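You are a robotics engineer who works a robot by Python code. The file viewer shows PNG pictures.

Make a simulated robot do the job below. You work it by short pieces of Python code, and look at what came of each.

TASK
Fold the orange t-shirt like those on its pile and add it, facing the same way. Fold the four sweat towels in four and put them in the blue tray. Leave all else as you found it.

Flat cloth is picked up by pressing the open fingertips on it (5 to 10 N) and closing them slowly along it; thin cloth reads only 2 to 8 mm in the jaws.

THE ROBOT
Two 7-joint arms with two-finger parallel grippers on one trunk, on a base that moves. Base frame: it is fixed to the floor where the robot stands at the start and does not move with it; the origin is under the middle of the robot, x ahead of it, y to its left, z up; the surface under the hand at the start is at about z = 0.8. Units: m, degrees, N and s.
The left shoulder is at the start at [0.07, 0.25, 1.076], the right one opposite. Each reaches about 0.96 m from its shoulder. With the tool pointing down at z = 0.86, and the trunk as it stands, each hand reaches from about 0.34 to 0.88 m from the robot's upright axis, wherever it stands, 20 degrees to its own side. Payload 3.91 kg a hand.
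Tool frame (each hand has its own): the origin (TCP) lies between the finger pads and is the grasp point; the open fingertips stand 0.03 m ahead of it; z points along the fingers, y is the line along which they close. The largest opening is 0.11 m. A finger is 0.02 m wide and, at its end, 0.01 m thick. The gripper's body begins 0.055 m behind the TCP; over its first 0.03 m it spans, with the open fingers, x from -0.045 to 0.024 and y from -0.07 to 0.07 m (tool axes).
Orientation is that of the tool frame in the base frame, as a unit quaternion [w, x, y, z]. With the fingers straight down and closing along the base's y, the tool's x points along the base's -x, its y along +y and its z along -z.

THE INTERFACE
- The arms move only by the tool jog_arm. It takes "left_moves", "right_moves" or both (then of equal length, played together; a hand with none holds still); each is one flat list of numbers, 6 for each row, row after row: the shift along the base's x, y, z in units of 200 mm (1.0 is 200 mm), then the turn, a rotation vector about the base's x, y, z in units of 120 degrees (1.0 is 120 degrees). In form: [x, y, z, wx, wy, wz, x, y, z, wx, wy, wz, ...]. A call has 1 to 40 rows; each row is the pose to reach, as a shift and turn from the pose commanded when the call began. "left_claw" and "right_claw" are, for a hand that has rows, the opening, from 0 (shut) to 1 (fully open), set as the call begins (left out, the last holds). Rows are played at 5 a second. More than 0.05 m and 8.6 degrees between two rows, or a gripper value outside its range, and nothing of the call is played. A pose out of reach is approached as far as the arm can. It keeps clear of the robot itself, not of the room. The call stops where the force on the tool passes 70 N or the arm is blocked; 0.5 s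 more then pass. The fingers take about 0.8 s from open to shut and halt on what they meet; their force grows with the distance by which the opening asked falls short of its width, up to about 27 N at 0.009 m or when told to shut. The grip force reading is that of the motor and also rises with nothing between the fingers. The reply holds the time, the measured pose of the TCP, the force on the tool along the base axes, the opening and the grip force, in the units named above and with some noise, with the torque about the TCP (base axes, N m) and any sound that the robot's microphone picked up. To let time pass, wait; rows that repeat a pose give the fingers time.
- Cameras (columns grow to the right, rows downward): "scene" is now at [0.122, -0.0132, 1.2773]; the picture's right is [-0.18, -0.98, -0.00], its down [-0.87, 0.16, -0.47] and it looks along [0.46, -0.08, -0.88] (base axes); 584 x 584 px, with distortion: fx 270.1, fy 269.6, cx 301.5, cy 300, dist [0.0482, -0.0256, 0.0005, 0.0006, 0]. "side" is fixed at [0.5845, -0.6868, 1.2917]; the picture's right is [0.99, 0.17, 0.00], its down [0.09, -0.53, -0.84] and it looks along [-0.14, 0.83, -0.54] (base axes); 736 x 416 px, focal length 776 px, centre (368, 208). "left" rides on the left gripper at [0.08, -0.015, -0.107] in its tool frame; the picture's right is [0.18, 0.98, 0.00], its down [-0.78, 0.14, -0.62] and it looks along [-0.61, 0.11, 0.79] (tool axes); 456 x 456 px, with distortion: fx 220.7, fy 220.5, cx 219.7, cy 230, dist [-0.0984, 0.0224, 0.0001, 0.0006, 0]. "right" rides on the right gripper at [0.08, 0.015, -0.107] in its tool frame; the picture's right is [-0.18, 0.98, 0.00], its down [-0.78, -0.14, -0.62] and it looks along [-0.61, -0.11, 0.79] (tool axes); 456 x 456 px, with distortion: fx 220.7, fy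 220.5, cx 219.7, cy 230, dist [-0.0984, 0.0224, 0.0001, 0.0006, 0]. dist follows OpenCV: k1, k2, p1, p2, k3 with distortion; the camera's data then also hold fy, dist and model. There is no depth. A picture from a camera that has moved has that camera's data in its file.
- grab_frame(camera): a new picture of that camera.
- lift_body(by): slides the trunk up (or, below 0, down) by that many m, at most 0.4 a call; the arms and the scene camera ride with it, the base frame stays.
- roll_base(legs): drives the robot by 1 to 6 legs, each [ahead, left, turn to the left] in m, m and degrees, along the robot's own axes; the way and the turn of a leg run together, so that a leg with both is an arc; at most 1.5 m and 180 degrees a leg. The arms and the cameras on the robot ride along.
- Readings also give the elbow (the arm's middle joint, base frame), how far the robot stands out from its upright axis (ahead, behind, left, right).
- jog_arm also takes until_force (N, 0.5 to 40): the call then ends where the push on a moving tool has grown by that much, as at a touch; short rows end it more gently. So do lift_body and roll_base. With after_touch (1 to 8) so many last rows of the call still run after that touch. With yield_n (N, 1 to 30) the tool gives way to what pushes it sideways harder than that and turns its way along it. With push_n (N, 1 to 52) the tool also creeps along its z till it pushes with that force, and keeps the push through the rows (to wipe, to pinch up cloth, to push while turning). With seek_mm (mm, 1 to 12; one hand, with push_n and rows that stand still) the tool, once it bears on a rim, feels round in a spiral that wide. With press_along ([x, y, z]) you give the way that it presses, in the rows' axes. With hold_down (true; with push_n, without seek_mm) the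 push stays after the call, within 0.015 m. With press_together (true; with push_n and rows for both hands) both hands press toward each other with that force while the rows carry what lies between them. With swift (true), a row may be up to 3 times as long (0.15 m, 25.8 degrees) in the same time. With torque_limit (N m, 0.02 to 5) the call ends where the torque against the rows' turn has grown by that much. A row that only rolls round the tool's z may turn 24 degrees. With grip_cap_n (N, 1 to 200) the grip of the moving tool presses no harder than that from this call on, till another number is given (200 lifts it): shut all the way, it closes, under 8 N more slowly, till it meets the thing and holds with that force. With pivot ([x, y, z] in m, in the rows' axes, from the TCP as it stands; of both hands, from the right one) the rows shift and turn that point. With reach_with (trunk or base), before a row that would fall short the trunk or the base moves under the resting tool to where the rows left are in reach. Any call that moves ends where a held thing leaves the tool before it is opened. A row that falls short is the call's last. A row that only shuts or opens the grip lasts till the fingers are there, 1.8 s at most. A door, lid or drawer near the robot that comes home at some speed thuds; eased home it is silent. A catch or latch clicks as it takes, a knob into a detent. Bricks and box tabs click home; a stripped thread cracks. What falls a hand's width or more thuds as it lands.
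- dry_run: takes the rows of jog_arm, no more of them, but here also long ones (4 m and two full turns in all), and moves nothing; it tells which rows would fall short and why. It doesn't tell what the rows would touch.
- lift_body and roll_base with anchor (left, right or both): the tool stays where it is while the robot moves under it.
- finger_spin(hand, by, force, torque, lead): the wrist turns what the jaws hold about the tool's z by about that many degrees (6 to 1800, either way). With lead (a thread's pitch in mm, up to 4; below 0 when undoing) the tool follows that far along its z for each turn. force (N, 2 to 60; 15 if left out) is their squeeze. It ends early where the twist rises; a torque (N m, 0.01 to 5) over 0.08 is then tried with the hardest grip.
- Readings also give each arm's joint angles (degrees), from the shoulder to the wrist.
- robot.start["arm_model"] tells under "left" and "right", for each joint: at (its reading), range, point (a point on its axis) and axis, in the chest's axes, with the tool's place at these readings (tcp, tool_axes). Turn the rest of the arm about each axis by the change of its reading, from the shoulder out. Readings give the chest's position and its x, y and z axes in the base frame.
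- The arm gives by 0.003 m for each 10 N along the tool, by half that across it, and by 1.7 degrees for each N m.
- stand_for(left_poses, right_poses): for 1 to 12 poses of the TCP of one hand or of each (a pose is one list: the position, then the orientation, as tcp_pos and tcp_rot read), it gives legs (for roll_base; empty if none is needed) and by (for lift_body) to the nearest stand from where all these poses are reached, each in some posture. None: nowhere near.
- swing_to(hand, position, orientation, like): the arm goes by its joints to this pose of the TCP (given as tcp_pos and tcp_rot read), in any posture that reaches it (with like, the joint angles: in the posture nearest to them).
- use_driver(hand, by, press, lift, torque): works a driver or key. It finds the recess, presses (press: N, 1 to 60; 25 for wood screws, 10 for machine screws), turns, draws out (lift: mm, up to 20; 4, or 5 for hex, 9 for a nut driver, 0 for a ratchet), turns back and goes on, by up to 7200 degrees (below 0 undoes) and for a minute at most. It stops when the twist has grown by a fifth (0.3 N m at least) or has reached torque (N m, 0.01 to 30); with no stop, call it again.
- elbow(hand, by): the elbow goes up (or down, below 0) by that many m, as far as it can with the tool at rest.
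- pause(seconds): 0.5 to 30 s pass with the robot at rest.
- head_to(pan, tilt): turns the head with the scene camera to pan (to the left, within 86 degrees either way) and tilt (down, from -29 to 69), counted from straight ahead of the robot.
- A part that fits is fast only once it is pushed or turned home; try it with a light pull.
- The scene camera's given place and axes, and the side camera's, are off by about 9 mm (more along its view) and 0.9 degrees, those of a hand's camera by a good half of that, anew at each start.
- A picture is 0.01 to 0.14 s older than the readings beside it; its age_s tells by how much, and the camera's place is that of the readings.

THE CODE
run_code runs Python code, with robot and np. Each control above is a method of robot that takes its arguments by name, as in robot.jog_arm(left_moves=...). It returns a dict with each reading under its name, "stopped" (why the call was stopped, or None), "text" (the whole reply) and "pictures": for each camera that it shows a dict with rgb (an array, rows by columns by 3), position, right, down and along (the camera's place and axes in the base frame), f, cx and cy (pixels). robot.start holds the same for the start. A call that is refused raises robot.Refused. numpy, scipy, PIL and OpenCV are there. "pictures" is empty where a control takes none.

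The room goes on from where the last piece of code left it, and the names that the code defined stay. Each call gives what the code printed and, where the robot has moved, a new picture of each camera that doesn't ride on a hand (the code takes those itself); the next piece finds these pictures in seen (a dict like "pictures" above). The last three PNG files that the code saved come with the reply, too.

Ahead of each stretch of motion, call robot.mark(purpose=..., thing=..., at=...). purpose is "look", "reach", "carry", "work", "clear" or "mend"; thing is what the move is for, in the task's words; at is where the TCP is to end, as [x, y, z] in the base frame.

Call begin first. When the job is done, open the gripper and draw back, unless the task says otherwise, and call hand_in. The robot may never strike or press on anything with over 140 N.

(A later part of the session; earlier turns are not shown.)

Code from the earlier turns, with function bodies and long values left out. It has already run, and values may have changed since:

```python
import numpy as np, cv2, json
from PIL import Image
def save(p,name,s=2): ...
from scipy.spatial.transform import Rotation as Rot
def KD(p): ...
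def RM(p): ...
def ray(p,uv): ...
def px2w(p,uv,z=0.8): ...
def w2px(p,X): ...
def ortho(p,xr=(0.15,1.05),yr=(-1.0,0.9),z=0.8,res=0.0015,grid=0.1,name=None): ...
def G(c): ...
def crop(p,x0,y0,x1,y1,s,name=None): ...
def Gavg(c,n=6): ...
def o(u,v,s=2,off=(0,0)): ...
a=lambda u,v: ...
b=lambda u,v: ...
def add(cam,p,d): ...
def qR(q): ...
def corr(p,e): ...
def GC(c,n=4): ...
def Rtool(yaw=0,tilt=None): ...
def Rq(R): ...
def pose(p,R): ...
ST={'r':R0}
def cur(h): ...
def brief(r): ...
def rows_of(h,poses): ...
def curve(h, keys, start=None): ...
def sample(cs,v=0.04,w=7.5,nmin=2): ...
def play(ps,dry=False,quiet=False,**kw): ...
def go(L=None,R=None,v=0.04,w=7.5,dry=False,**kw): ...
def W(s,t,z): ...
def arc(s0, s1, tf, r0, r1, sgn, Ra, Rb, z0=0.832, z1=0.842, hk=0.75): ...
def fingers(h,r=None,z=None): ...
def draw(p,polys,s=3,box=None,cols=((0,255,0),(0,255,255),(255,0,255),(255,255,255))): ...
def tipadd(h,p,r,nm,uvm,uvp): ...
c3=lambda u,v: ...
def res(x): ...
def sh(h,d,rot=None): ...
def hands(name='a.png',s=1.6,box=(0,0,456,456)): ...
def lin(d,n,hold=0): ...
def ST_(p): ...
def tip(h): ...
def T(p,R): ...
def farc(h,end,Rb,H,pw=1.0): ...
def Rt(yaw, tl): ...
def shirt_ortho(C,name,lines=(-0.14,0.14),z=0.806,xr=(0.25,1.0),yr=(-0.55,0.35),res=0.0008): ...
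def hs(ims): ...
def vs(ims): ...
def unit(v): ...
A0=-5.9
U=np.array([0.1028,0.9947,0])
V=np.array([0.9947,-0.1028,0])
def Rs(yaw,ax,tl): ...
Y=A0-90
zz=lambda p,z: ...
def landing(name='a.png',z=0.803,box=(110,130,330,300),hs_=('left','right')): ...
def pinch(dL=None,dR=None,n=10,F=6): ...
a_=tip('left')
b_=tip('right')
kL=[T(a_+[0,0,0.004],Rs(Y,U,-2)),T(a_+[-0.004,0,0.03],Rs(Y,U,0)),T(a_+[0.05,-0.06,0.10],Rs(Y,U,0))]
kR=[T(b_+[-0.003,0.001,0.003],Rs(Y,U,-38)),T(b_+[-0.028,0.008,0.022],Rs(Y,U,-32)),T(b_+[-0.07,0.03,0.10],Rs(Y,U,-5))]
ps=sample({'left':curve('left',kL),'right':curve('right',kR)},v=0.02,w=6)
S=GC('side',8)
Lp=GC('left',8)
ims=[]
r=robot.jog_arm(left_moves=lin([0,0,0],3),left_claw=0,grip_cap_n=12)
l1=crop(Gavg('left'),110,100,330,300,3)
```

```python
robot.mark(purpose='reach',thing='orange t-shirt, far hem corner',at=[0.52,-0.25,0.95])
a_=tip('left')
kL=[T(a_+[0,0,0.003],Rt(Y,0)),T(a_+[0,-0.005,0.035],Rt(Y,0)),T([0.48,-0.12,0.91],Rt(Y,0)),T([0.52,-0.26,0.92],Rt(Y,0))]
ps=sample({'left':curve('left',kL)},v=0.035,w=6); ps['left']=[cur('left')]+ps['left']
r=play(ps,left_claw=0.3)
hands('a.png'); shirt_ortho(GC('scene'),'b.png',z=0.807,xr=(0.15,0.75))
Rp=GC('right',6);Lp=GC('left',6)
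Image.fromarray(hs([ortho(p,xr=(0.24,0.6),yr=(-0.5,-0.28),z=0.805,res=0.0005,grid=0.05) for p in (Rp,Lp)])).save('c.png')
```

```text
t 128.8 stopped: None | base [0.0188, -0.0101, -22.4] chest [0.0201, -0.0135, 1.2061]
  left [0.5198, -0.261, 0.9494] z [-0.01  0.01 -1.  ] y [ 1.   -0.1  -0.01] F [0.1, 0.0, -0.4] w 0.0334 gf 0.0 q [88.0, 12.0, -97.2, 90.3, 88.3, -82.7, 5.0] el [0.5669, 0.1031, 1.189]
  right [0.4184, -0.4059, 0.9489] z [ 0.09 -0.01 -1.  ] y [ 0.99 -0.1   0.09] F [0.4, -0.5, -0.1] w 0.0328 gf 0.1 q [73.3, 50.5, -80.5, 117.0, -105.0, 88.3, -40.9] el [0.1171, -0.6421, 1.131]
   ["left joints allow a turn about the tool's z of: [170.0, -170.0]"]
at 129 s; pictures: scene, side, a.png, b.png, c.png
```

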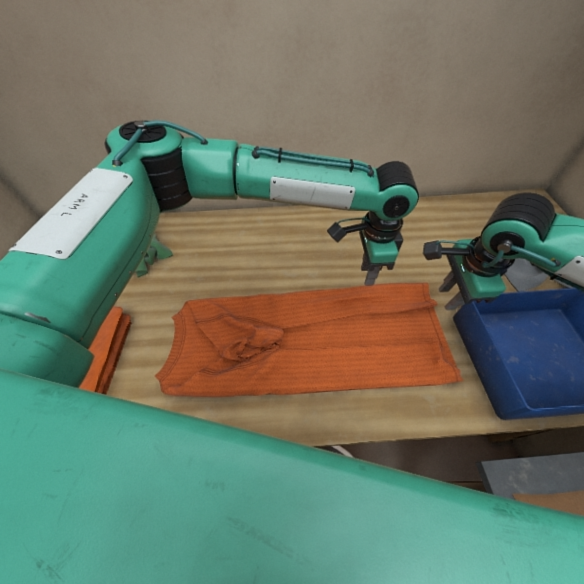

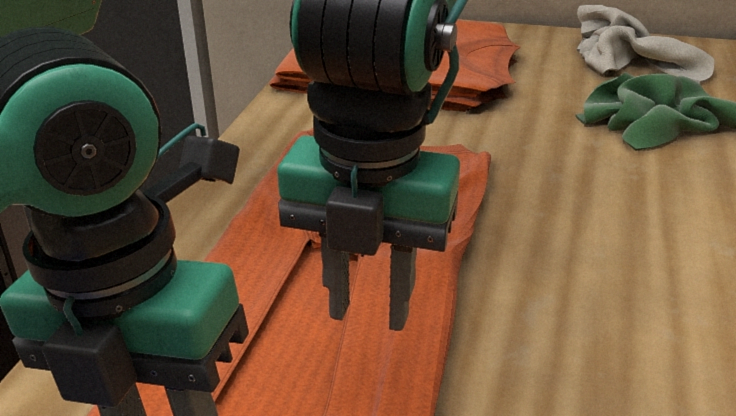

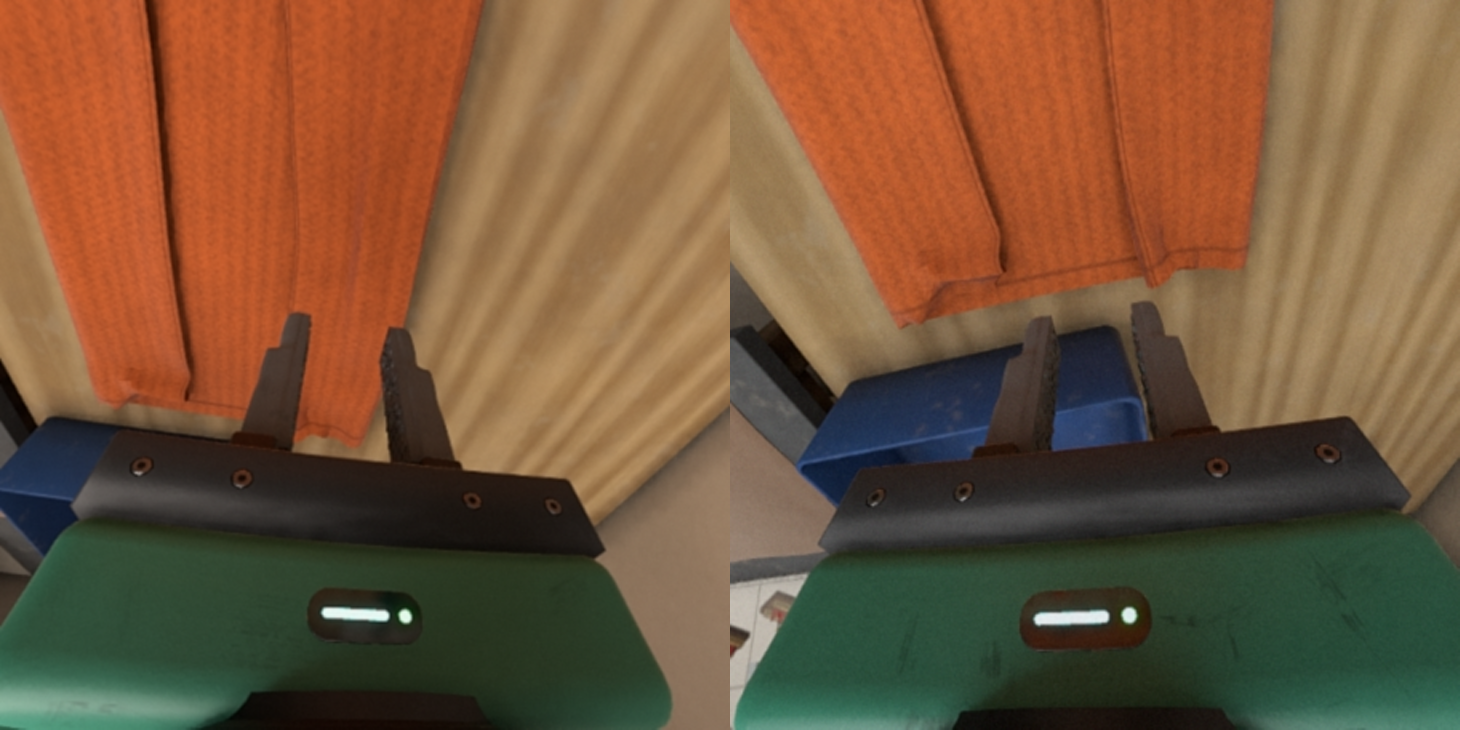

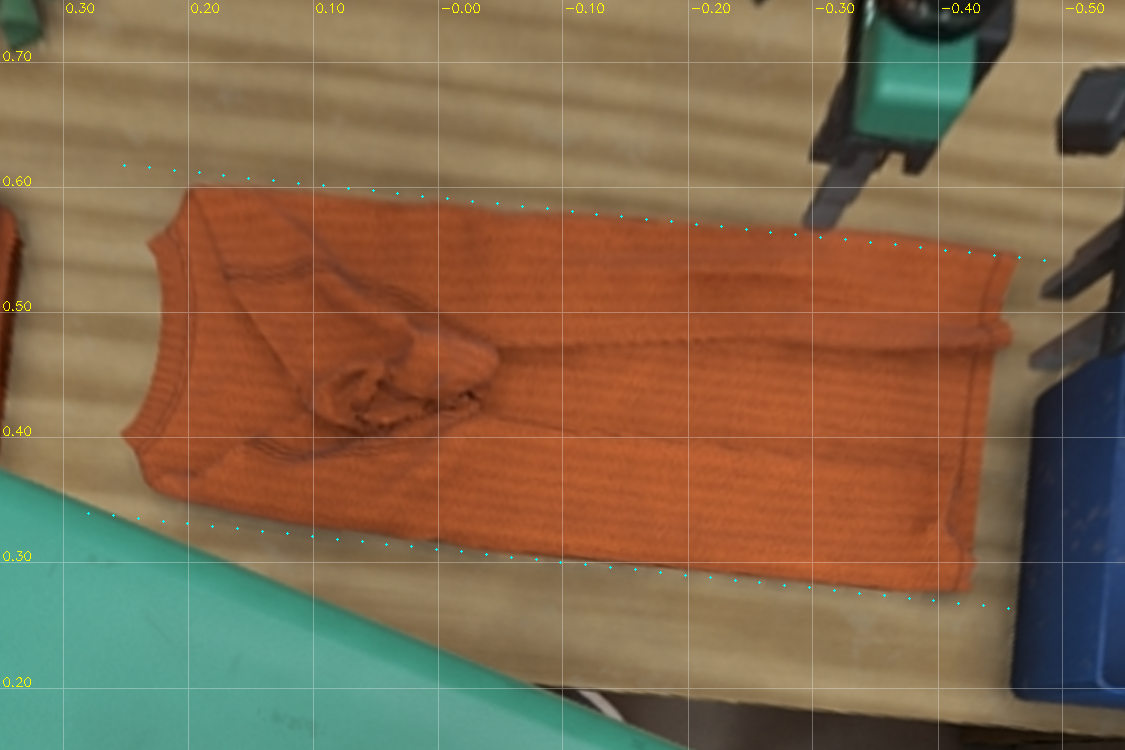

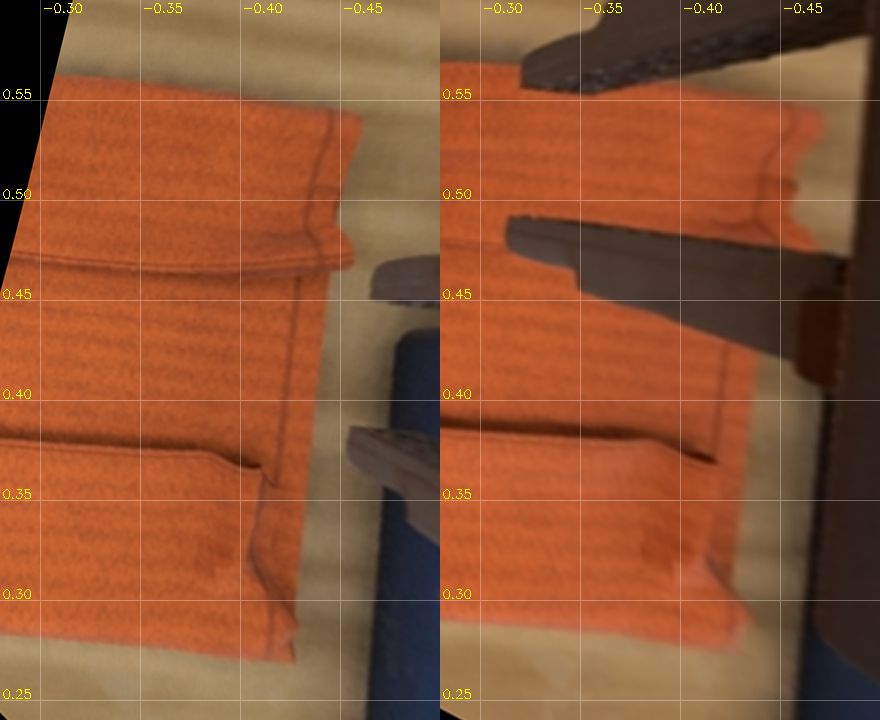

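```python
def base(): b=ST['r']['robot x, y, heading']; return np.array([b[0],b[1],0]),b[2]
def asif(keys,B):
    # poses as they'd be, relative to the robot, if it stood at B=(x,y,heading)
    b,hd=base(); Rz=Rot.from_euler('z',hd-B[2],degrees=True); dz=np.array([0,0,B[3] if len(B)>3 else 0])
    return [(b+Rz.apply(np.array(p)-[B[0],B[1],0])-dz,Rz*R) for p,R in keys]
YB=A0-180
hL=[T(W(0.06,0.108,0.89),Rt(YB+25,0)),T(W(0.028,0.108,0.825),Rt(YB,0))]
hR=[T(W(0.045,-0.10,0.895),Rt(YB+25,0)),T(W(0.037,-0.107,0.825),Rt(YB,0))]
def hemkeys(t,tl):
    return [T(W(0.085,t,0.90),Rs(YB,V,0)),T(W(0.2,t,1.0),Rs(YB,V,-tl*0.2)),T(W(0.345,t,1.04),Rs(YB,V,-tl*0.5)),T(W(0.53,t,0.965),Rs(YB,V,-tl*0.85)),T(W(0.63,t,0.835),Rs(YB,V,-tl))]
print(Rs(YB,V,-30).apply([0,0,1]))
for tl in (15,30,42):
    go(hL+hemkeys(0.108,tl),hR+hemkeys(-0.107,tl),v=0.1,w=20,dry=True)
for B in ((0.03,0.10,-10),(0.03,0.08,0)):
    go(hL+hemkeys(0.108,42)[:3]+asif(hemkeys(0.108,42)[2:],B),hR+hemkeys(-0.107,42)[:3]+asif(hemkeys(-0.107,42)[2:],B),v=0.1,w=20,dry=True)
```

```text
[-0.0514001  -0.49735101 -0.8660254 ]
DRY 15 right hand would fall short: row 13, 14, 15 (row 13: joint 2 at its end (1 is at the shoulder); short by 0.082 m and 2.0 degrees; no clear posture reaches the last pose from here; it does with the base 0.0 m ahead and 0.2 to the left; with reach_with the robot looks for a place from which the rows are in reach)
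DRY 15 right hand would fall short: row 12, 13, 14, 15 (row 12: joint 2, 6 at its end (1 is at the shoulder); short by 0.034 m and 2.0 degrees; no clear posture reaches the last pose from here; it does with the base 0.0 m ahead and 0.2 to the left; with reach_with the robot looks for a place from which the rows are in reach)
DRY 15 right hand would fall short: row 12, 13, 14, 15 (row 12: joint 2, 6 at its end (1 is at the shoulder); short by 0.064 m and 4.0 degrees; no clear posture reaches the last pose from here; it does with the base 0.0 m ahead and 0.3 to the left; with reach_with the robot looks for a place from which the rows are in reach)
DRY 17 right hand would fall short: row 16, 17 (row 16: joint 2, 6 at its end (1 is at the shoulder); short by 0.022 m and 1.0 degrees; no clear posture reaches the last pose from here; it does with the base 0.071 m ahead and 0.071 to the left; it does with the tool turned by [14.0, -5.0, 0.0] degrees about the base axes; with reach_with the robot looks for a place from which the rows are in reach)
DRY 18 every row is in reach
at 129 s; pictures: scene, side
```

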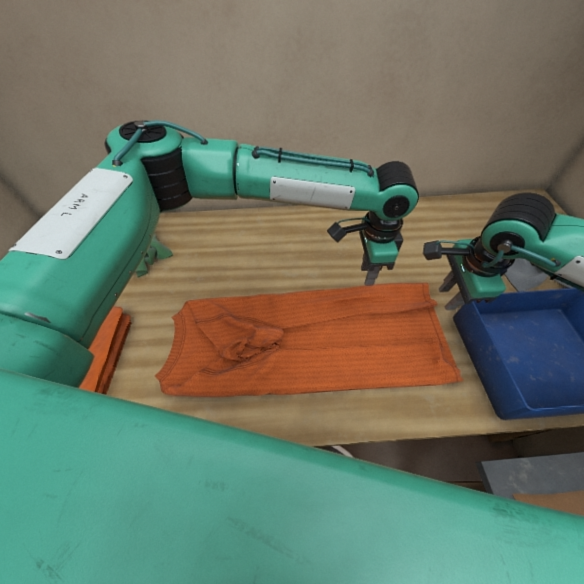

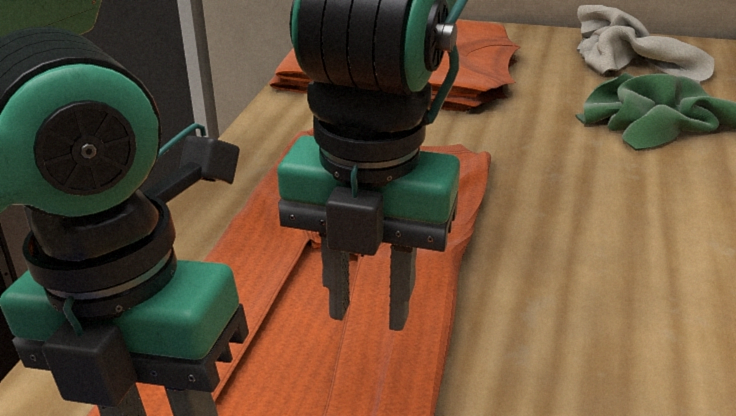

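```python
robot.mark(purpose='reach',thing='orange t-shirt, hem corners',at=list(hL[-1][0]))
hL=[T(W(0.05,0.11,0.885),Rt(YB+12,0)),T(W(0.029,0.108,0.825),Rt(YB,0))]
hR=[T(W(0.05,-0.105,0.885),Rt(YB+8,0)),T(W(0.039,-0.107,0.825),Rt(YB,0))]
r=go(hL,hR,left_claw=0.31,right_claw=0.31)
landing(z=0.805); hands('b.png')
```

```text
t 133.0 stopped: None | base [0.0188, -0.0101, -22.4] chest [0.0199, -0.014, 1.2056]
  left [0.5176, -0.4228, 0.8551] z [-0.01 -0.01 -1.  ] y [-0.1  -0.99  0.01] F [0.1, 0.0, -0.4] w 0.0334 gf 0.1 q [78.9, -14.7, -100.3, 48.7, 87.1, -76.7, -99.1] el [0.4779, -0.0601, 1.128]
  right [0.3041, -0.3907, 0.8547] z [-0.  0. -1.] y [-0.11 -0.99 -0.  ] F [0.2, -0.6, 0.2] w 0.0328 gf 0.0 q [56.1, 58.3, -80.3, 128.3, -115.6, 85.7, 53.3] el [0.0392, -0.6471, 1.0819]
   ["left joints allow a turn about the tool's z of: [70.0, -270.0]", "right joints allow a turn about the tool's z of: [120.0, -230.0]"]
at 133 s; pictures: scene, side, a.png, b.png
```

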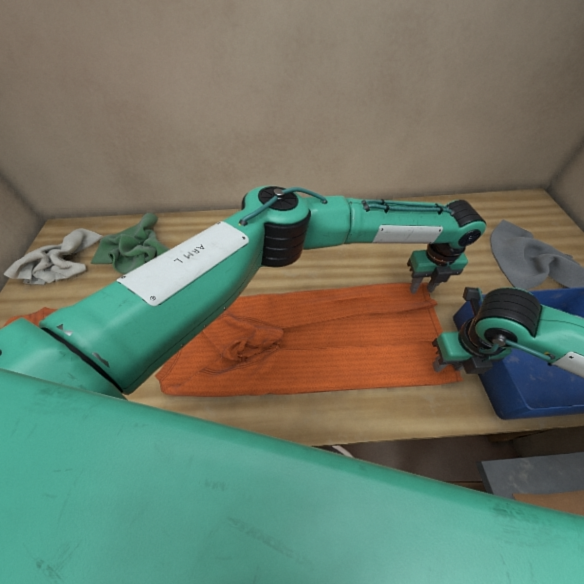

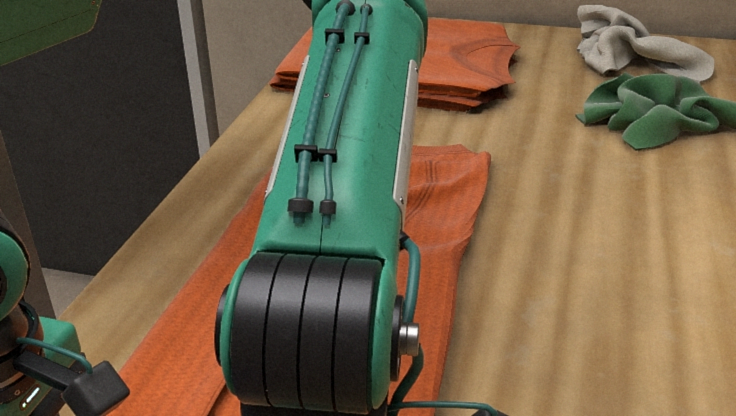

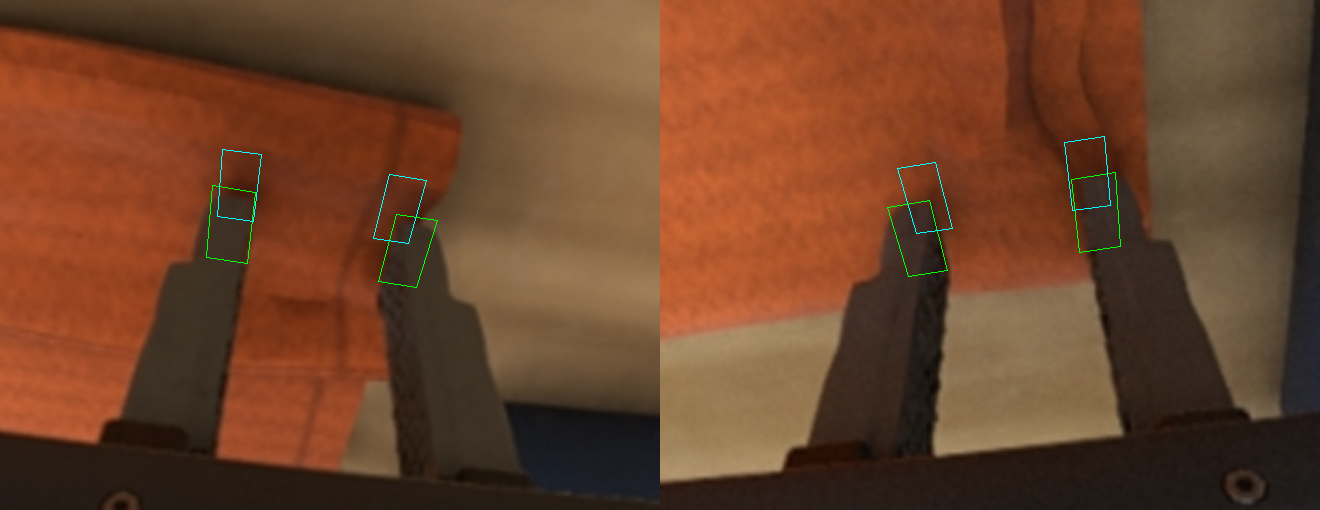

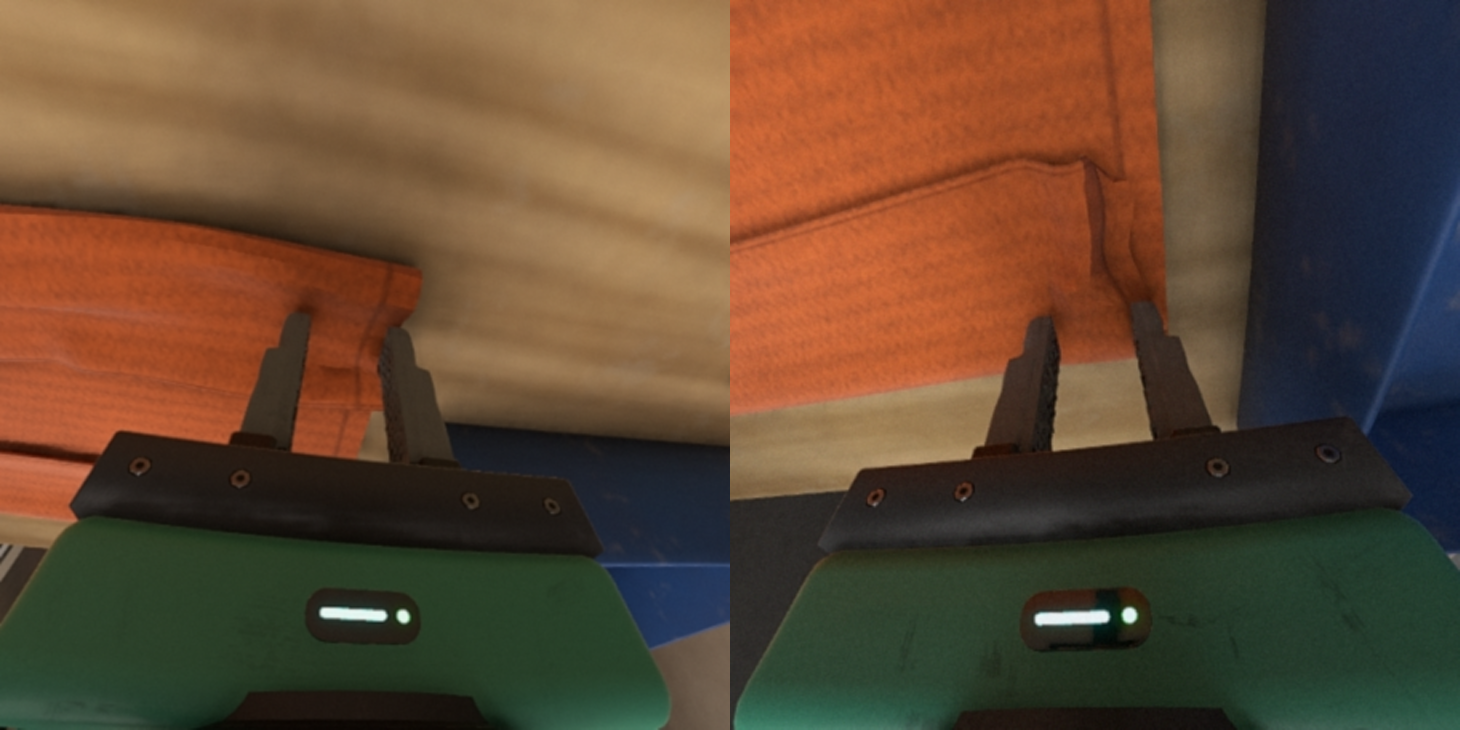

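```python
a_=tip('left');b_=tip('right')
robot.mark(purpose='work',thing='orange t-shirt, pinch the hem corners',at=list(zz(a_,0.835)))
go([T(zz(a_+0.005*U+0.004*V,0.809),Rt(YB,0))],[T(zz(b_-0.002*V,0.809),Rt(YB,0))],until_force=5)
r=pinch(0.013*U,0.013*U,n=10)
hands('a.png',3,(110,110,330,300))
```

```text
t 134.1 stopped: None | base [0.0188, -0.0101, -22.4] chest [0.0198, -0.014, 1.2056]
  left [0.5212, -0.4185, 0.8394] z [ 0. -0. -1.] y [-0.1  -0.99 -0.  ] F [0.0, -0.1, 0.2] w 0.0334 gf 0.0 q [77.6, -14.8, -101.0, 47.7, 86.0, -76.1, -99.6] el [0.4758, -0.0599, 1.119]
  right [0.3014, -0.3909, 0.839] z [ 0.01  0.   -1.  ] y [-0.11 -0.99 -0.  ] F [0.4, -0.3, 0.4] w 0.0328 gf 0.0 q [54.4, 58.4, -81.1, 127.7, -118.1, 83.9, 53.2] el [0.036, -0.646, 1.0759]
   ["left joints allow a turn about the tool's z of: [70.0, -270.0]", "right joints allow a turn about the tool's z of: [140.0, -230.0]"]
pressed [([0.521, -0.4184, 0.8358], [0.4, 0.2, 5.5]), ([0.3013, -0.3903, 0.8345], [-0.7, -1.4, 5.2])]
closing [0.0023, 0.0046]
t 138.3 stopped: None | base [0.0188, -0.0101, -22.4] chest [0.019, -0.0133, 1.2056]
  left [0.5224, -0.4064, 0.8352] z [ 0.    0.01 -1.  ] y [-0.1  -0.99 -0.01] F [-0.6, -1.1, 6.4] w 0.0023 gf 18.0 q [77.3, -12.8, -101.0, 50.6, 85.2, -76.1, -98.4] el [0.484, -0.0492, 1.1169]
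  right [0.3023, -0.3774, 0.835] z [ 0.01 -0.   -1.  ] y [-0.1  -0.99  0.  ] F [0.6, -1.4, 5.4] w 0.004 gf 26.9 q [53.9, 56.5, -81.4, 127.9, -119.5, 84.8, 55.0] el [0.0461, -0.642, 1.067]
   ["left joints allow a turn about the tool's z of: [70.0, -270.0]", "right joints allow a turn about the tool's z of: [140.0, -240.0]"]
at 138 s; pictures: scene, side, a.png
```

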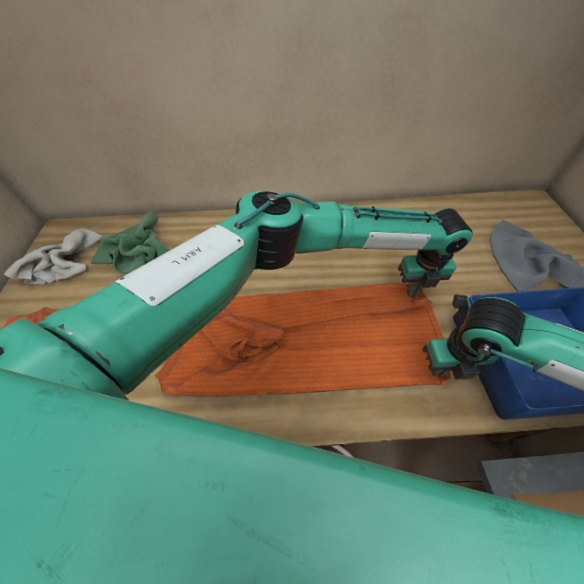

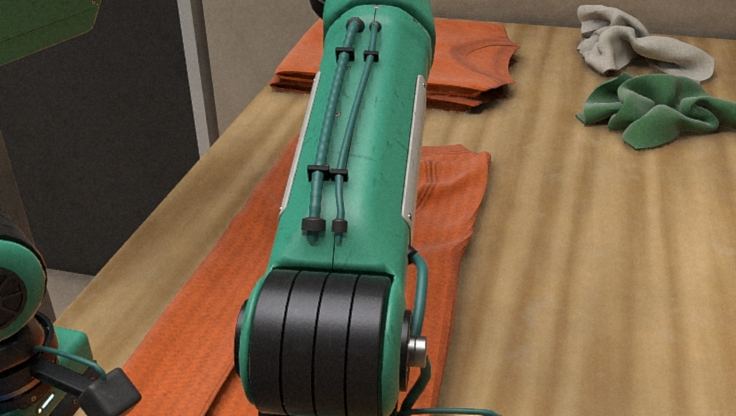

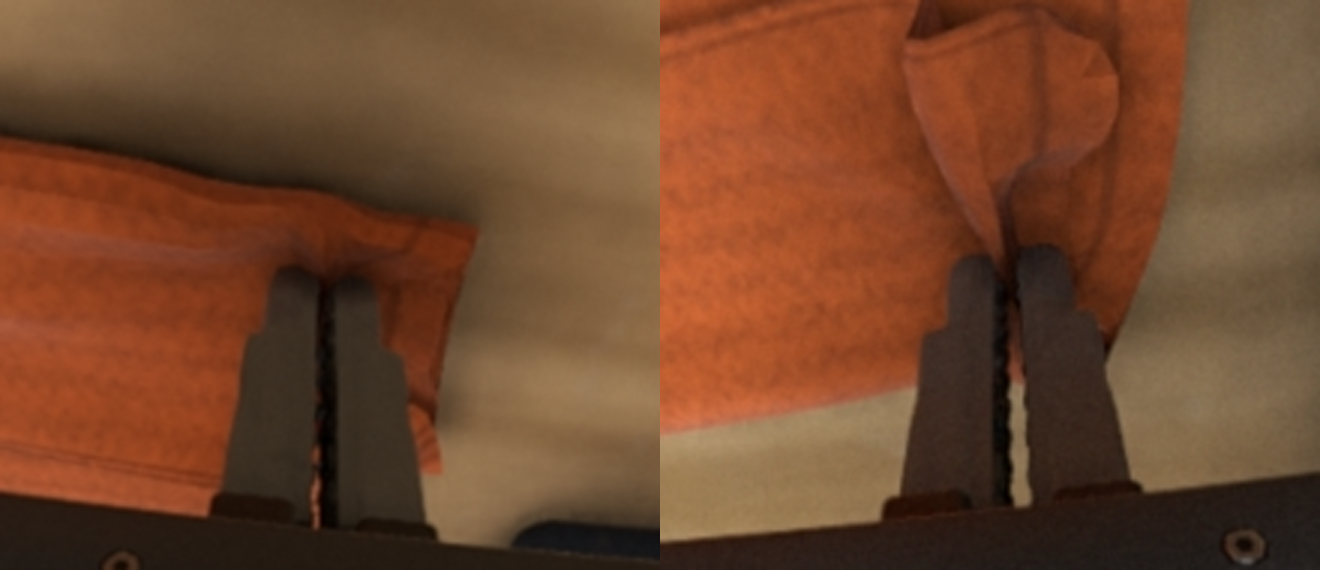

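```python
print(ST_(tip('left')),ST_(tip('right')))
tL,tR=0.112,-0.110
robot.mark(purpose='work',thing='orange t-shirt, fold the hem up to the shoulders',at=list(W(0.63,0.11,0.86)))
r=go([T(W(0.058,tL,0.85),Rs(YB,V,0)),T(W(0.105,tL,0.915),Rs(YB,V,-2))],[T(W(0.064,tR,0.85),Rs(YB,V,0)),T(W(0.11,tR,0.915),Rs(YB,V,-2))],v=0.025)
hands('a.png'); crop(Gavg('scene'),300,200,584,430,4,'b.png')
```

```text
(0.04656535682410368, 0.11227675179829939) (0.05249192842946761, -0.10950265751536398)
t 140.5 stopped: None | base [0.0188, -0.0101, -22.4] chest [0.02, -0.0136, 1.2065]
  left [0.5284, -0.3459, 0.9433] z [ 0.   -0.03 -1.  ] y [-0.11 -0.99  0.03] F [0.0, 0.0, -0.6] w 0.0023 gf 19.0 q [86.7, 0.9, -96.5, 74.0, 88.3, -80.8, -90.7] el [0.542, 0.0291, 1.1799]
  right [0.3087, -0.3191, 0.9427] z [-0.   -0.03 -1.  ] y [-0.1  -0.99  0.03] F [0.6, -0.4, -0.6] w 0.004 gf 26.9 q [63.9, 47.5, -75.9, 135.4, -107.0, 99.9, 68.2] el [0.1199, -0.6279, 1.0851]
   ["left joints allow a turn about the tool's z of: [80.0, -260.0]", "right joints allow a turn about the tool's z of: [110.0, -240.0]"]
at 141 s; pictures: scene, side, a.png, b.png
```

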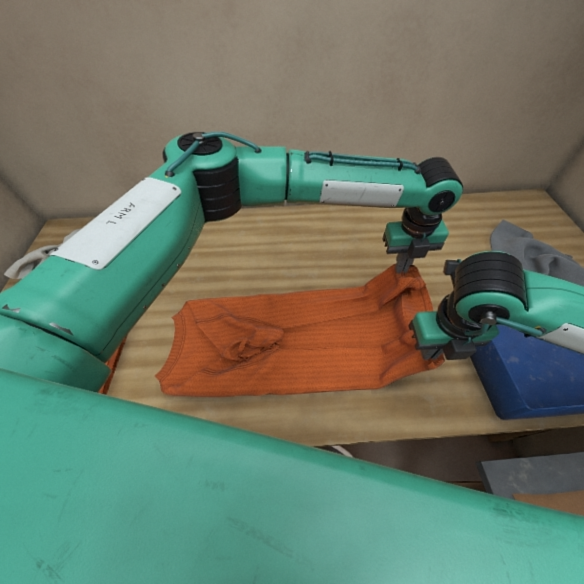

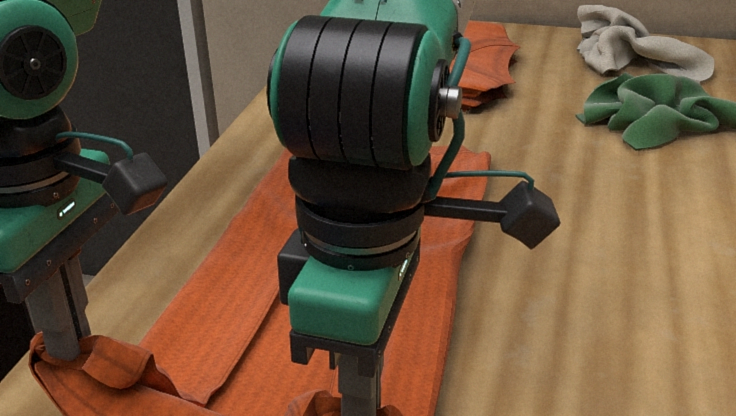

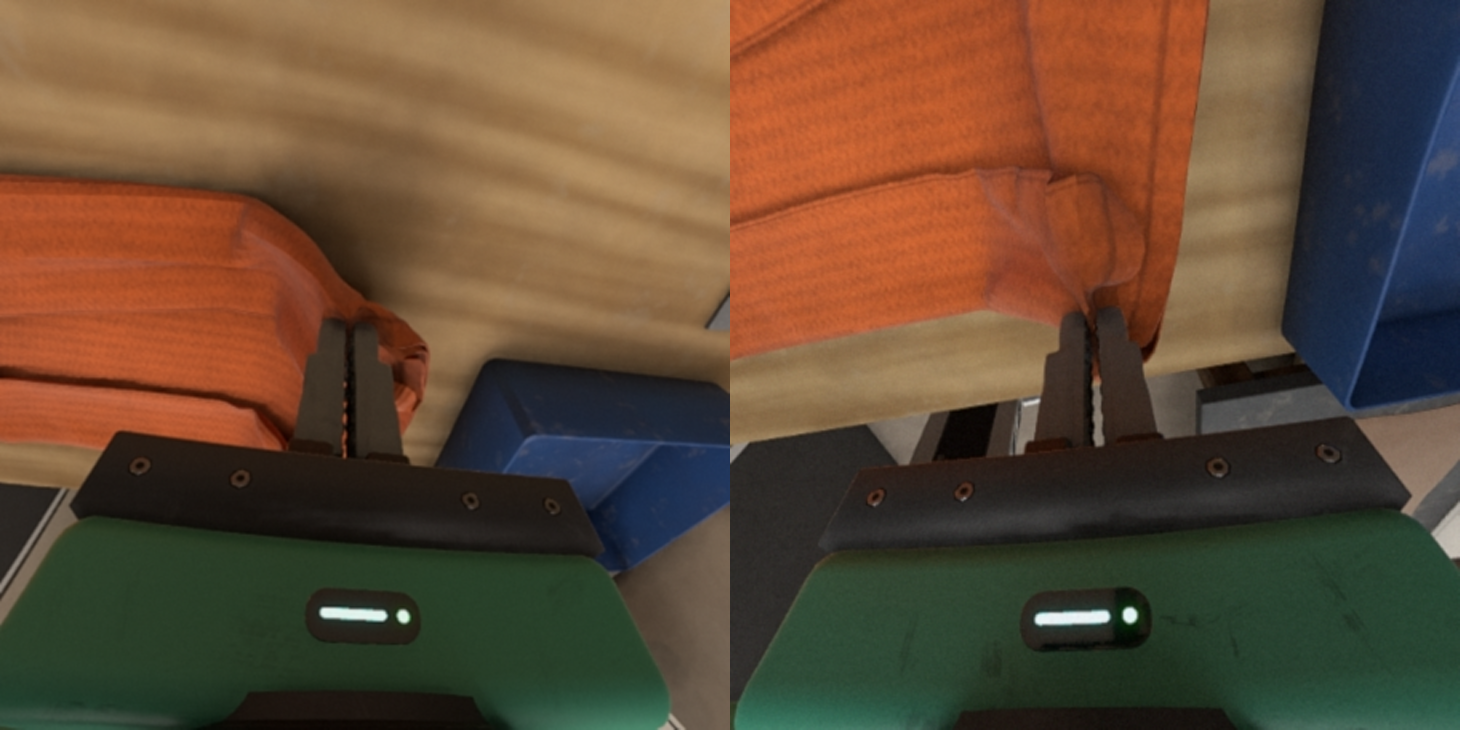

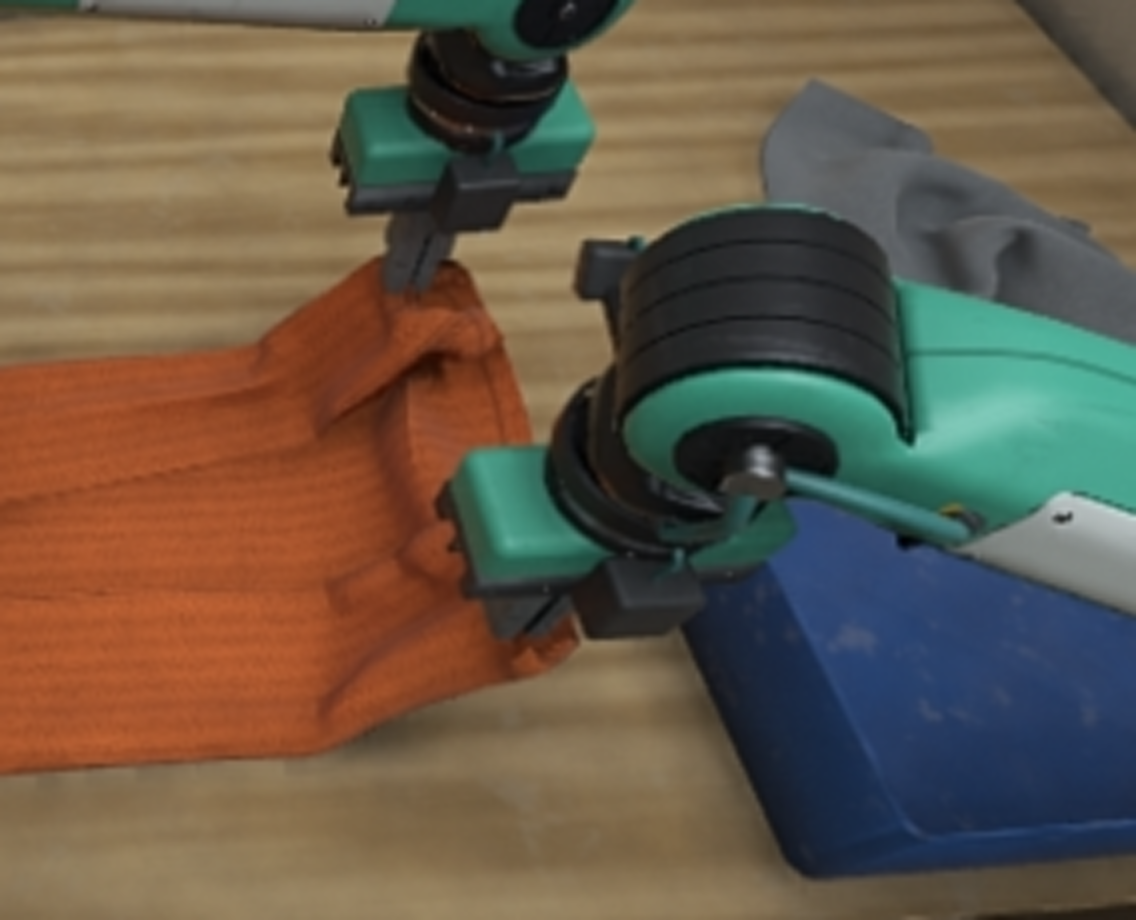

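```python
tL,tR=0.117,-0.114
r=go([T(W(0.2,tL,1.005),Rs(YB,V,-8)),T(W(0.33,tL,1.055),Rs(YB,V,-18))],[T(W(0.203,tR,1.005),Rs(YB,V,-8)),T(W(0.333,tR,1.055),Rs(YB,V,-18))],v=0.03,quiet=True)
def drive(x,y,hd,**kw):
    b,h0=base(); d=Rot.from_euler('z',-h0,degrees=True).apply(np.array([x,y,0])-b); dh=hd-h0
    # legs are arcs: undo the chord's turn and length
    if abs(dh)>1 and ARC:
        a=np.radians(dh); d=Rot.from_euler('z',-a/2).apply(d)*(a/2)/np.sin(a/2)
    r=robot.roll_base(legs=[[float(d[0]),float(d[1]),float(dh)]],**kw); ST['r']=r; brief(r); return r
ARC=True
r=drive(0.025,0.085,0,anchor='both')
r=robot.head_to(pan=8,tilt=56); ST['r']=r
hands('a.png')
```

```text
t 148.4 stopped: None | base [0.0249, 0.0836, -0.0] chest [0.0264, 0.0806, 1.2062]
  left [0.5561, -0.1205, 1.0819] z [-0.04 -0.31 -0.95] y [-0.09 -0.95  0.31] F [-0.2, 0.3, -0.4] w 0.0023 gf 18.4 q [92.8, -1.3, -84.8, 81.0, 96.3, -77.8, -103.3] el [0.493, 0.3021, 1.2269]
  right [0.3263, -0.0919, 1.0832] z [-0.03 -0.31 -0.95] y [-0.1  -0.94  0.31] F [0.6, -0.1, -0.3] w 0.004 gf 27.6 q [109.6, 36.3, -95.5, 143.7, -69.0, 98.3, 111.5] el [0.4091, -0.39, 1.316]
at 149 s; pictures: scene, side, a.png
```

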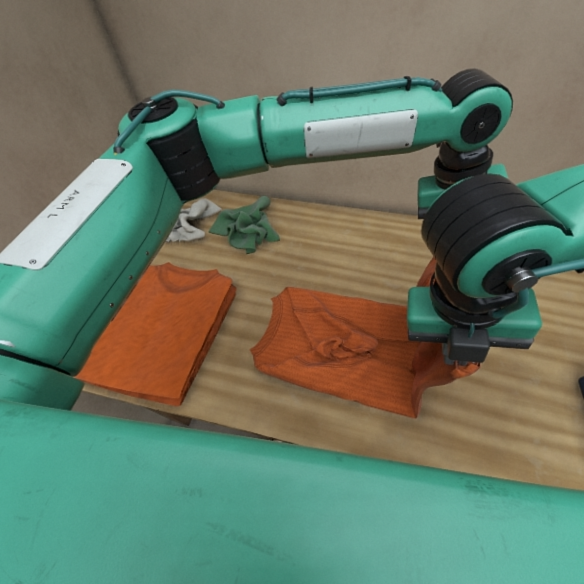

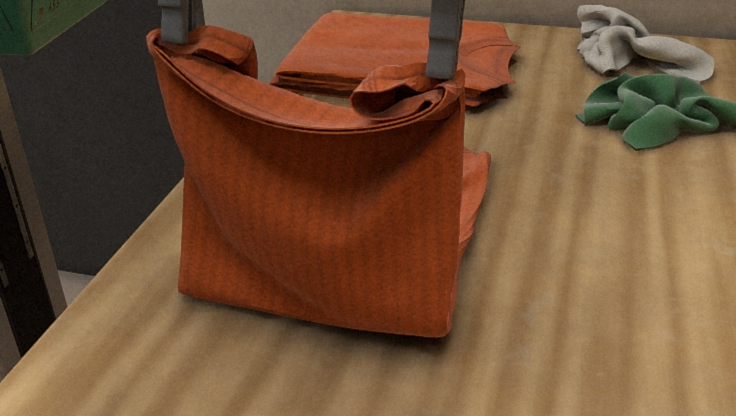

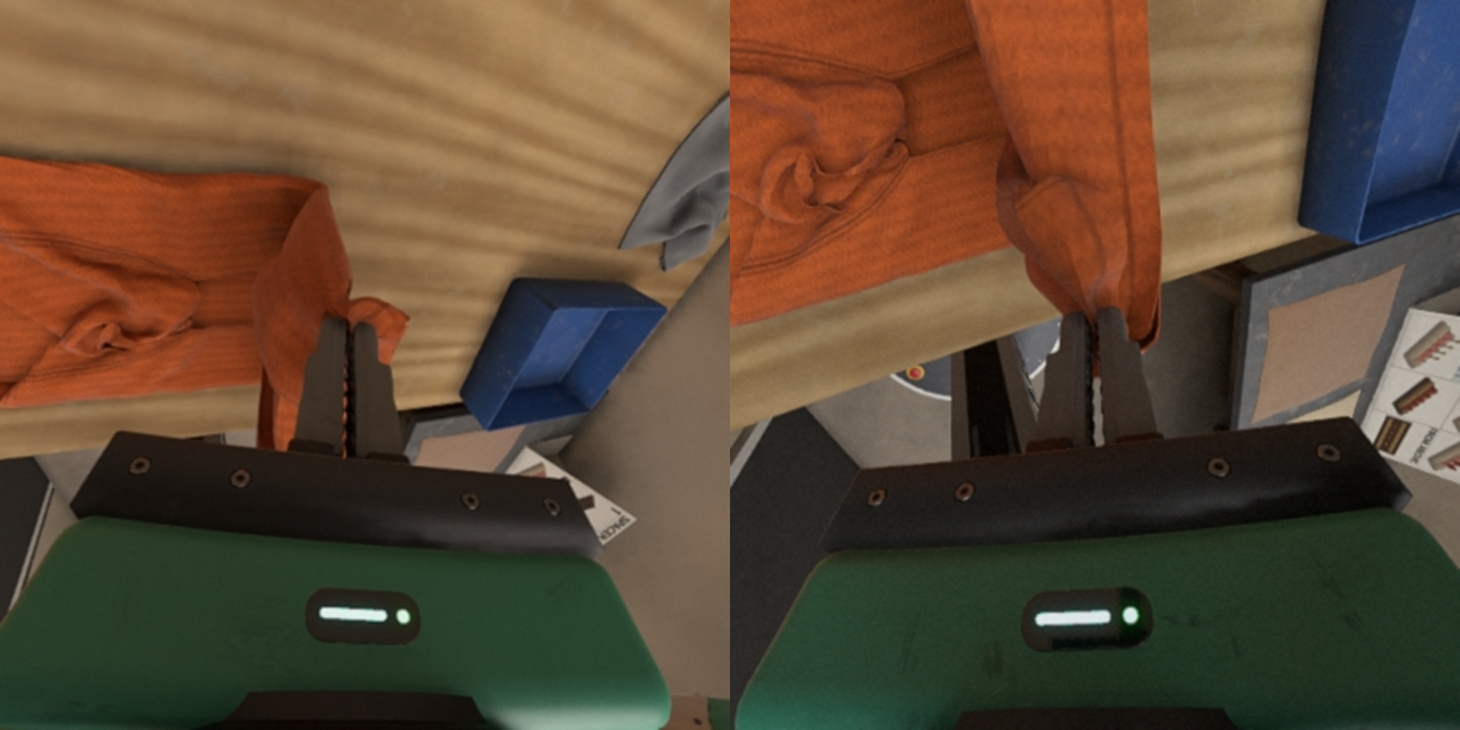

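```python
kL=[T(W(0.52,tL,0.98),Rs(YB,V,-35)),T(W(0.622,tL,0.836),Rs(YB,V,-42))]
kR=[T(W(0.52,tR,0.98),Rs(YB,V,-35)),T(W(0.62,tR,0.836),Rs(YB,V,-42))]
rr_=go(kL,kR,v=0.028,dry=True)
if 'every row is in reach' in rr_['text']:
    r=go(kL,kR,v=0.028)
    hands('a.png'); shirt_ortho(GC('scene'),'b.png',z=0.812,xr=(0.15,0.75),yr=(-0.3,0.5))
    S=GC('side'); crop(S,150,90,560,360,3,'c.png')
```

```text
DRY 17 every row is in reach
t 153.7 stopped: None | base [0.0249, 0.0835, -0.0] chest [0.026, 0.0826, 1.204]
  left [0.588, 0.1871, 0.8579] z [-0.07 -0.67 -0.74] y [-0.07 -0.74  0.67] F [0.2, 0.5, -0.6] w 0.0023 gf 18.6 q [61.0, 43.4, -80.2, 96.0, 102.9, -54.0, -147.1] el [0.362, 0.5921, 1.0589]
  right [0.3584, 0.2084, 0.8586] z [-0.07 -0.66 -0.74] y [-0.08 -0.74  0.67] F [1.0, -0.4, 0.1] w 0.0038 gf 27.1 q [83.4, -23.3, -116.4, 81.8, -77.1, 104.6, 111.7] el [0.4511, 0.006, 1.1529]
   ["left joints allow a turn about the tool's z of: [20.0, -350.0]", "right joints allow a turn about the tool's z of: [60.0, -280.0]"]
at 154 s; pictures: scene, side, a.png, b.png, c.png
```

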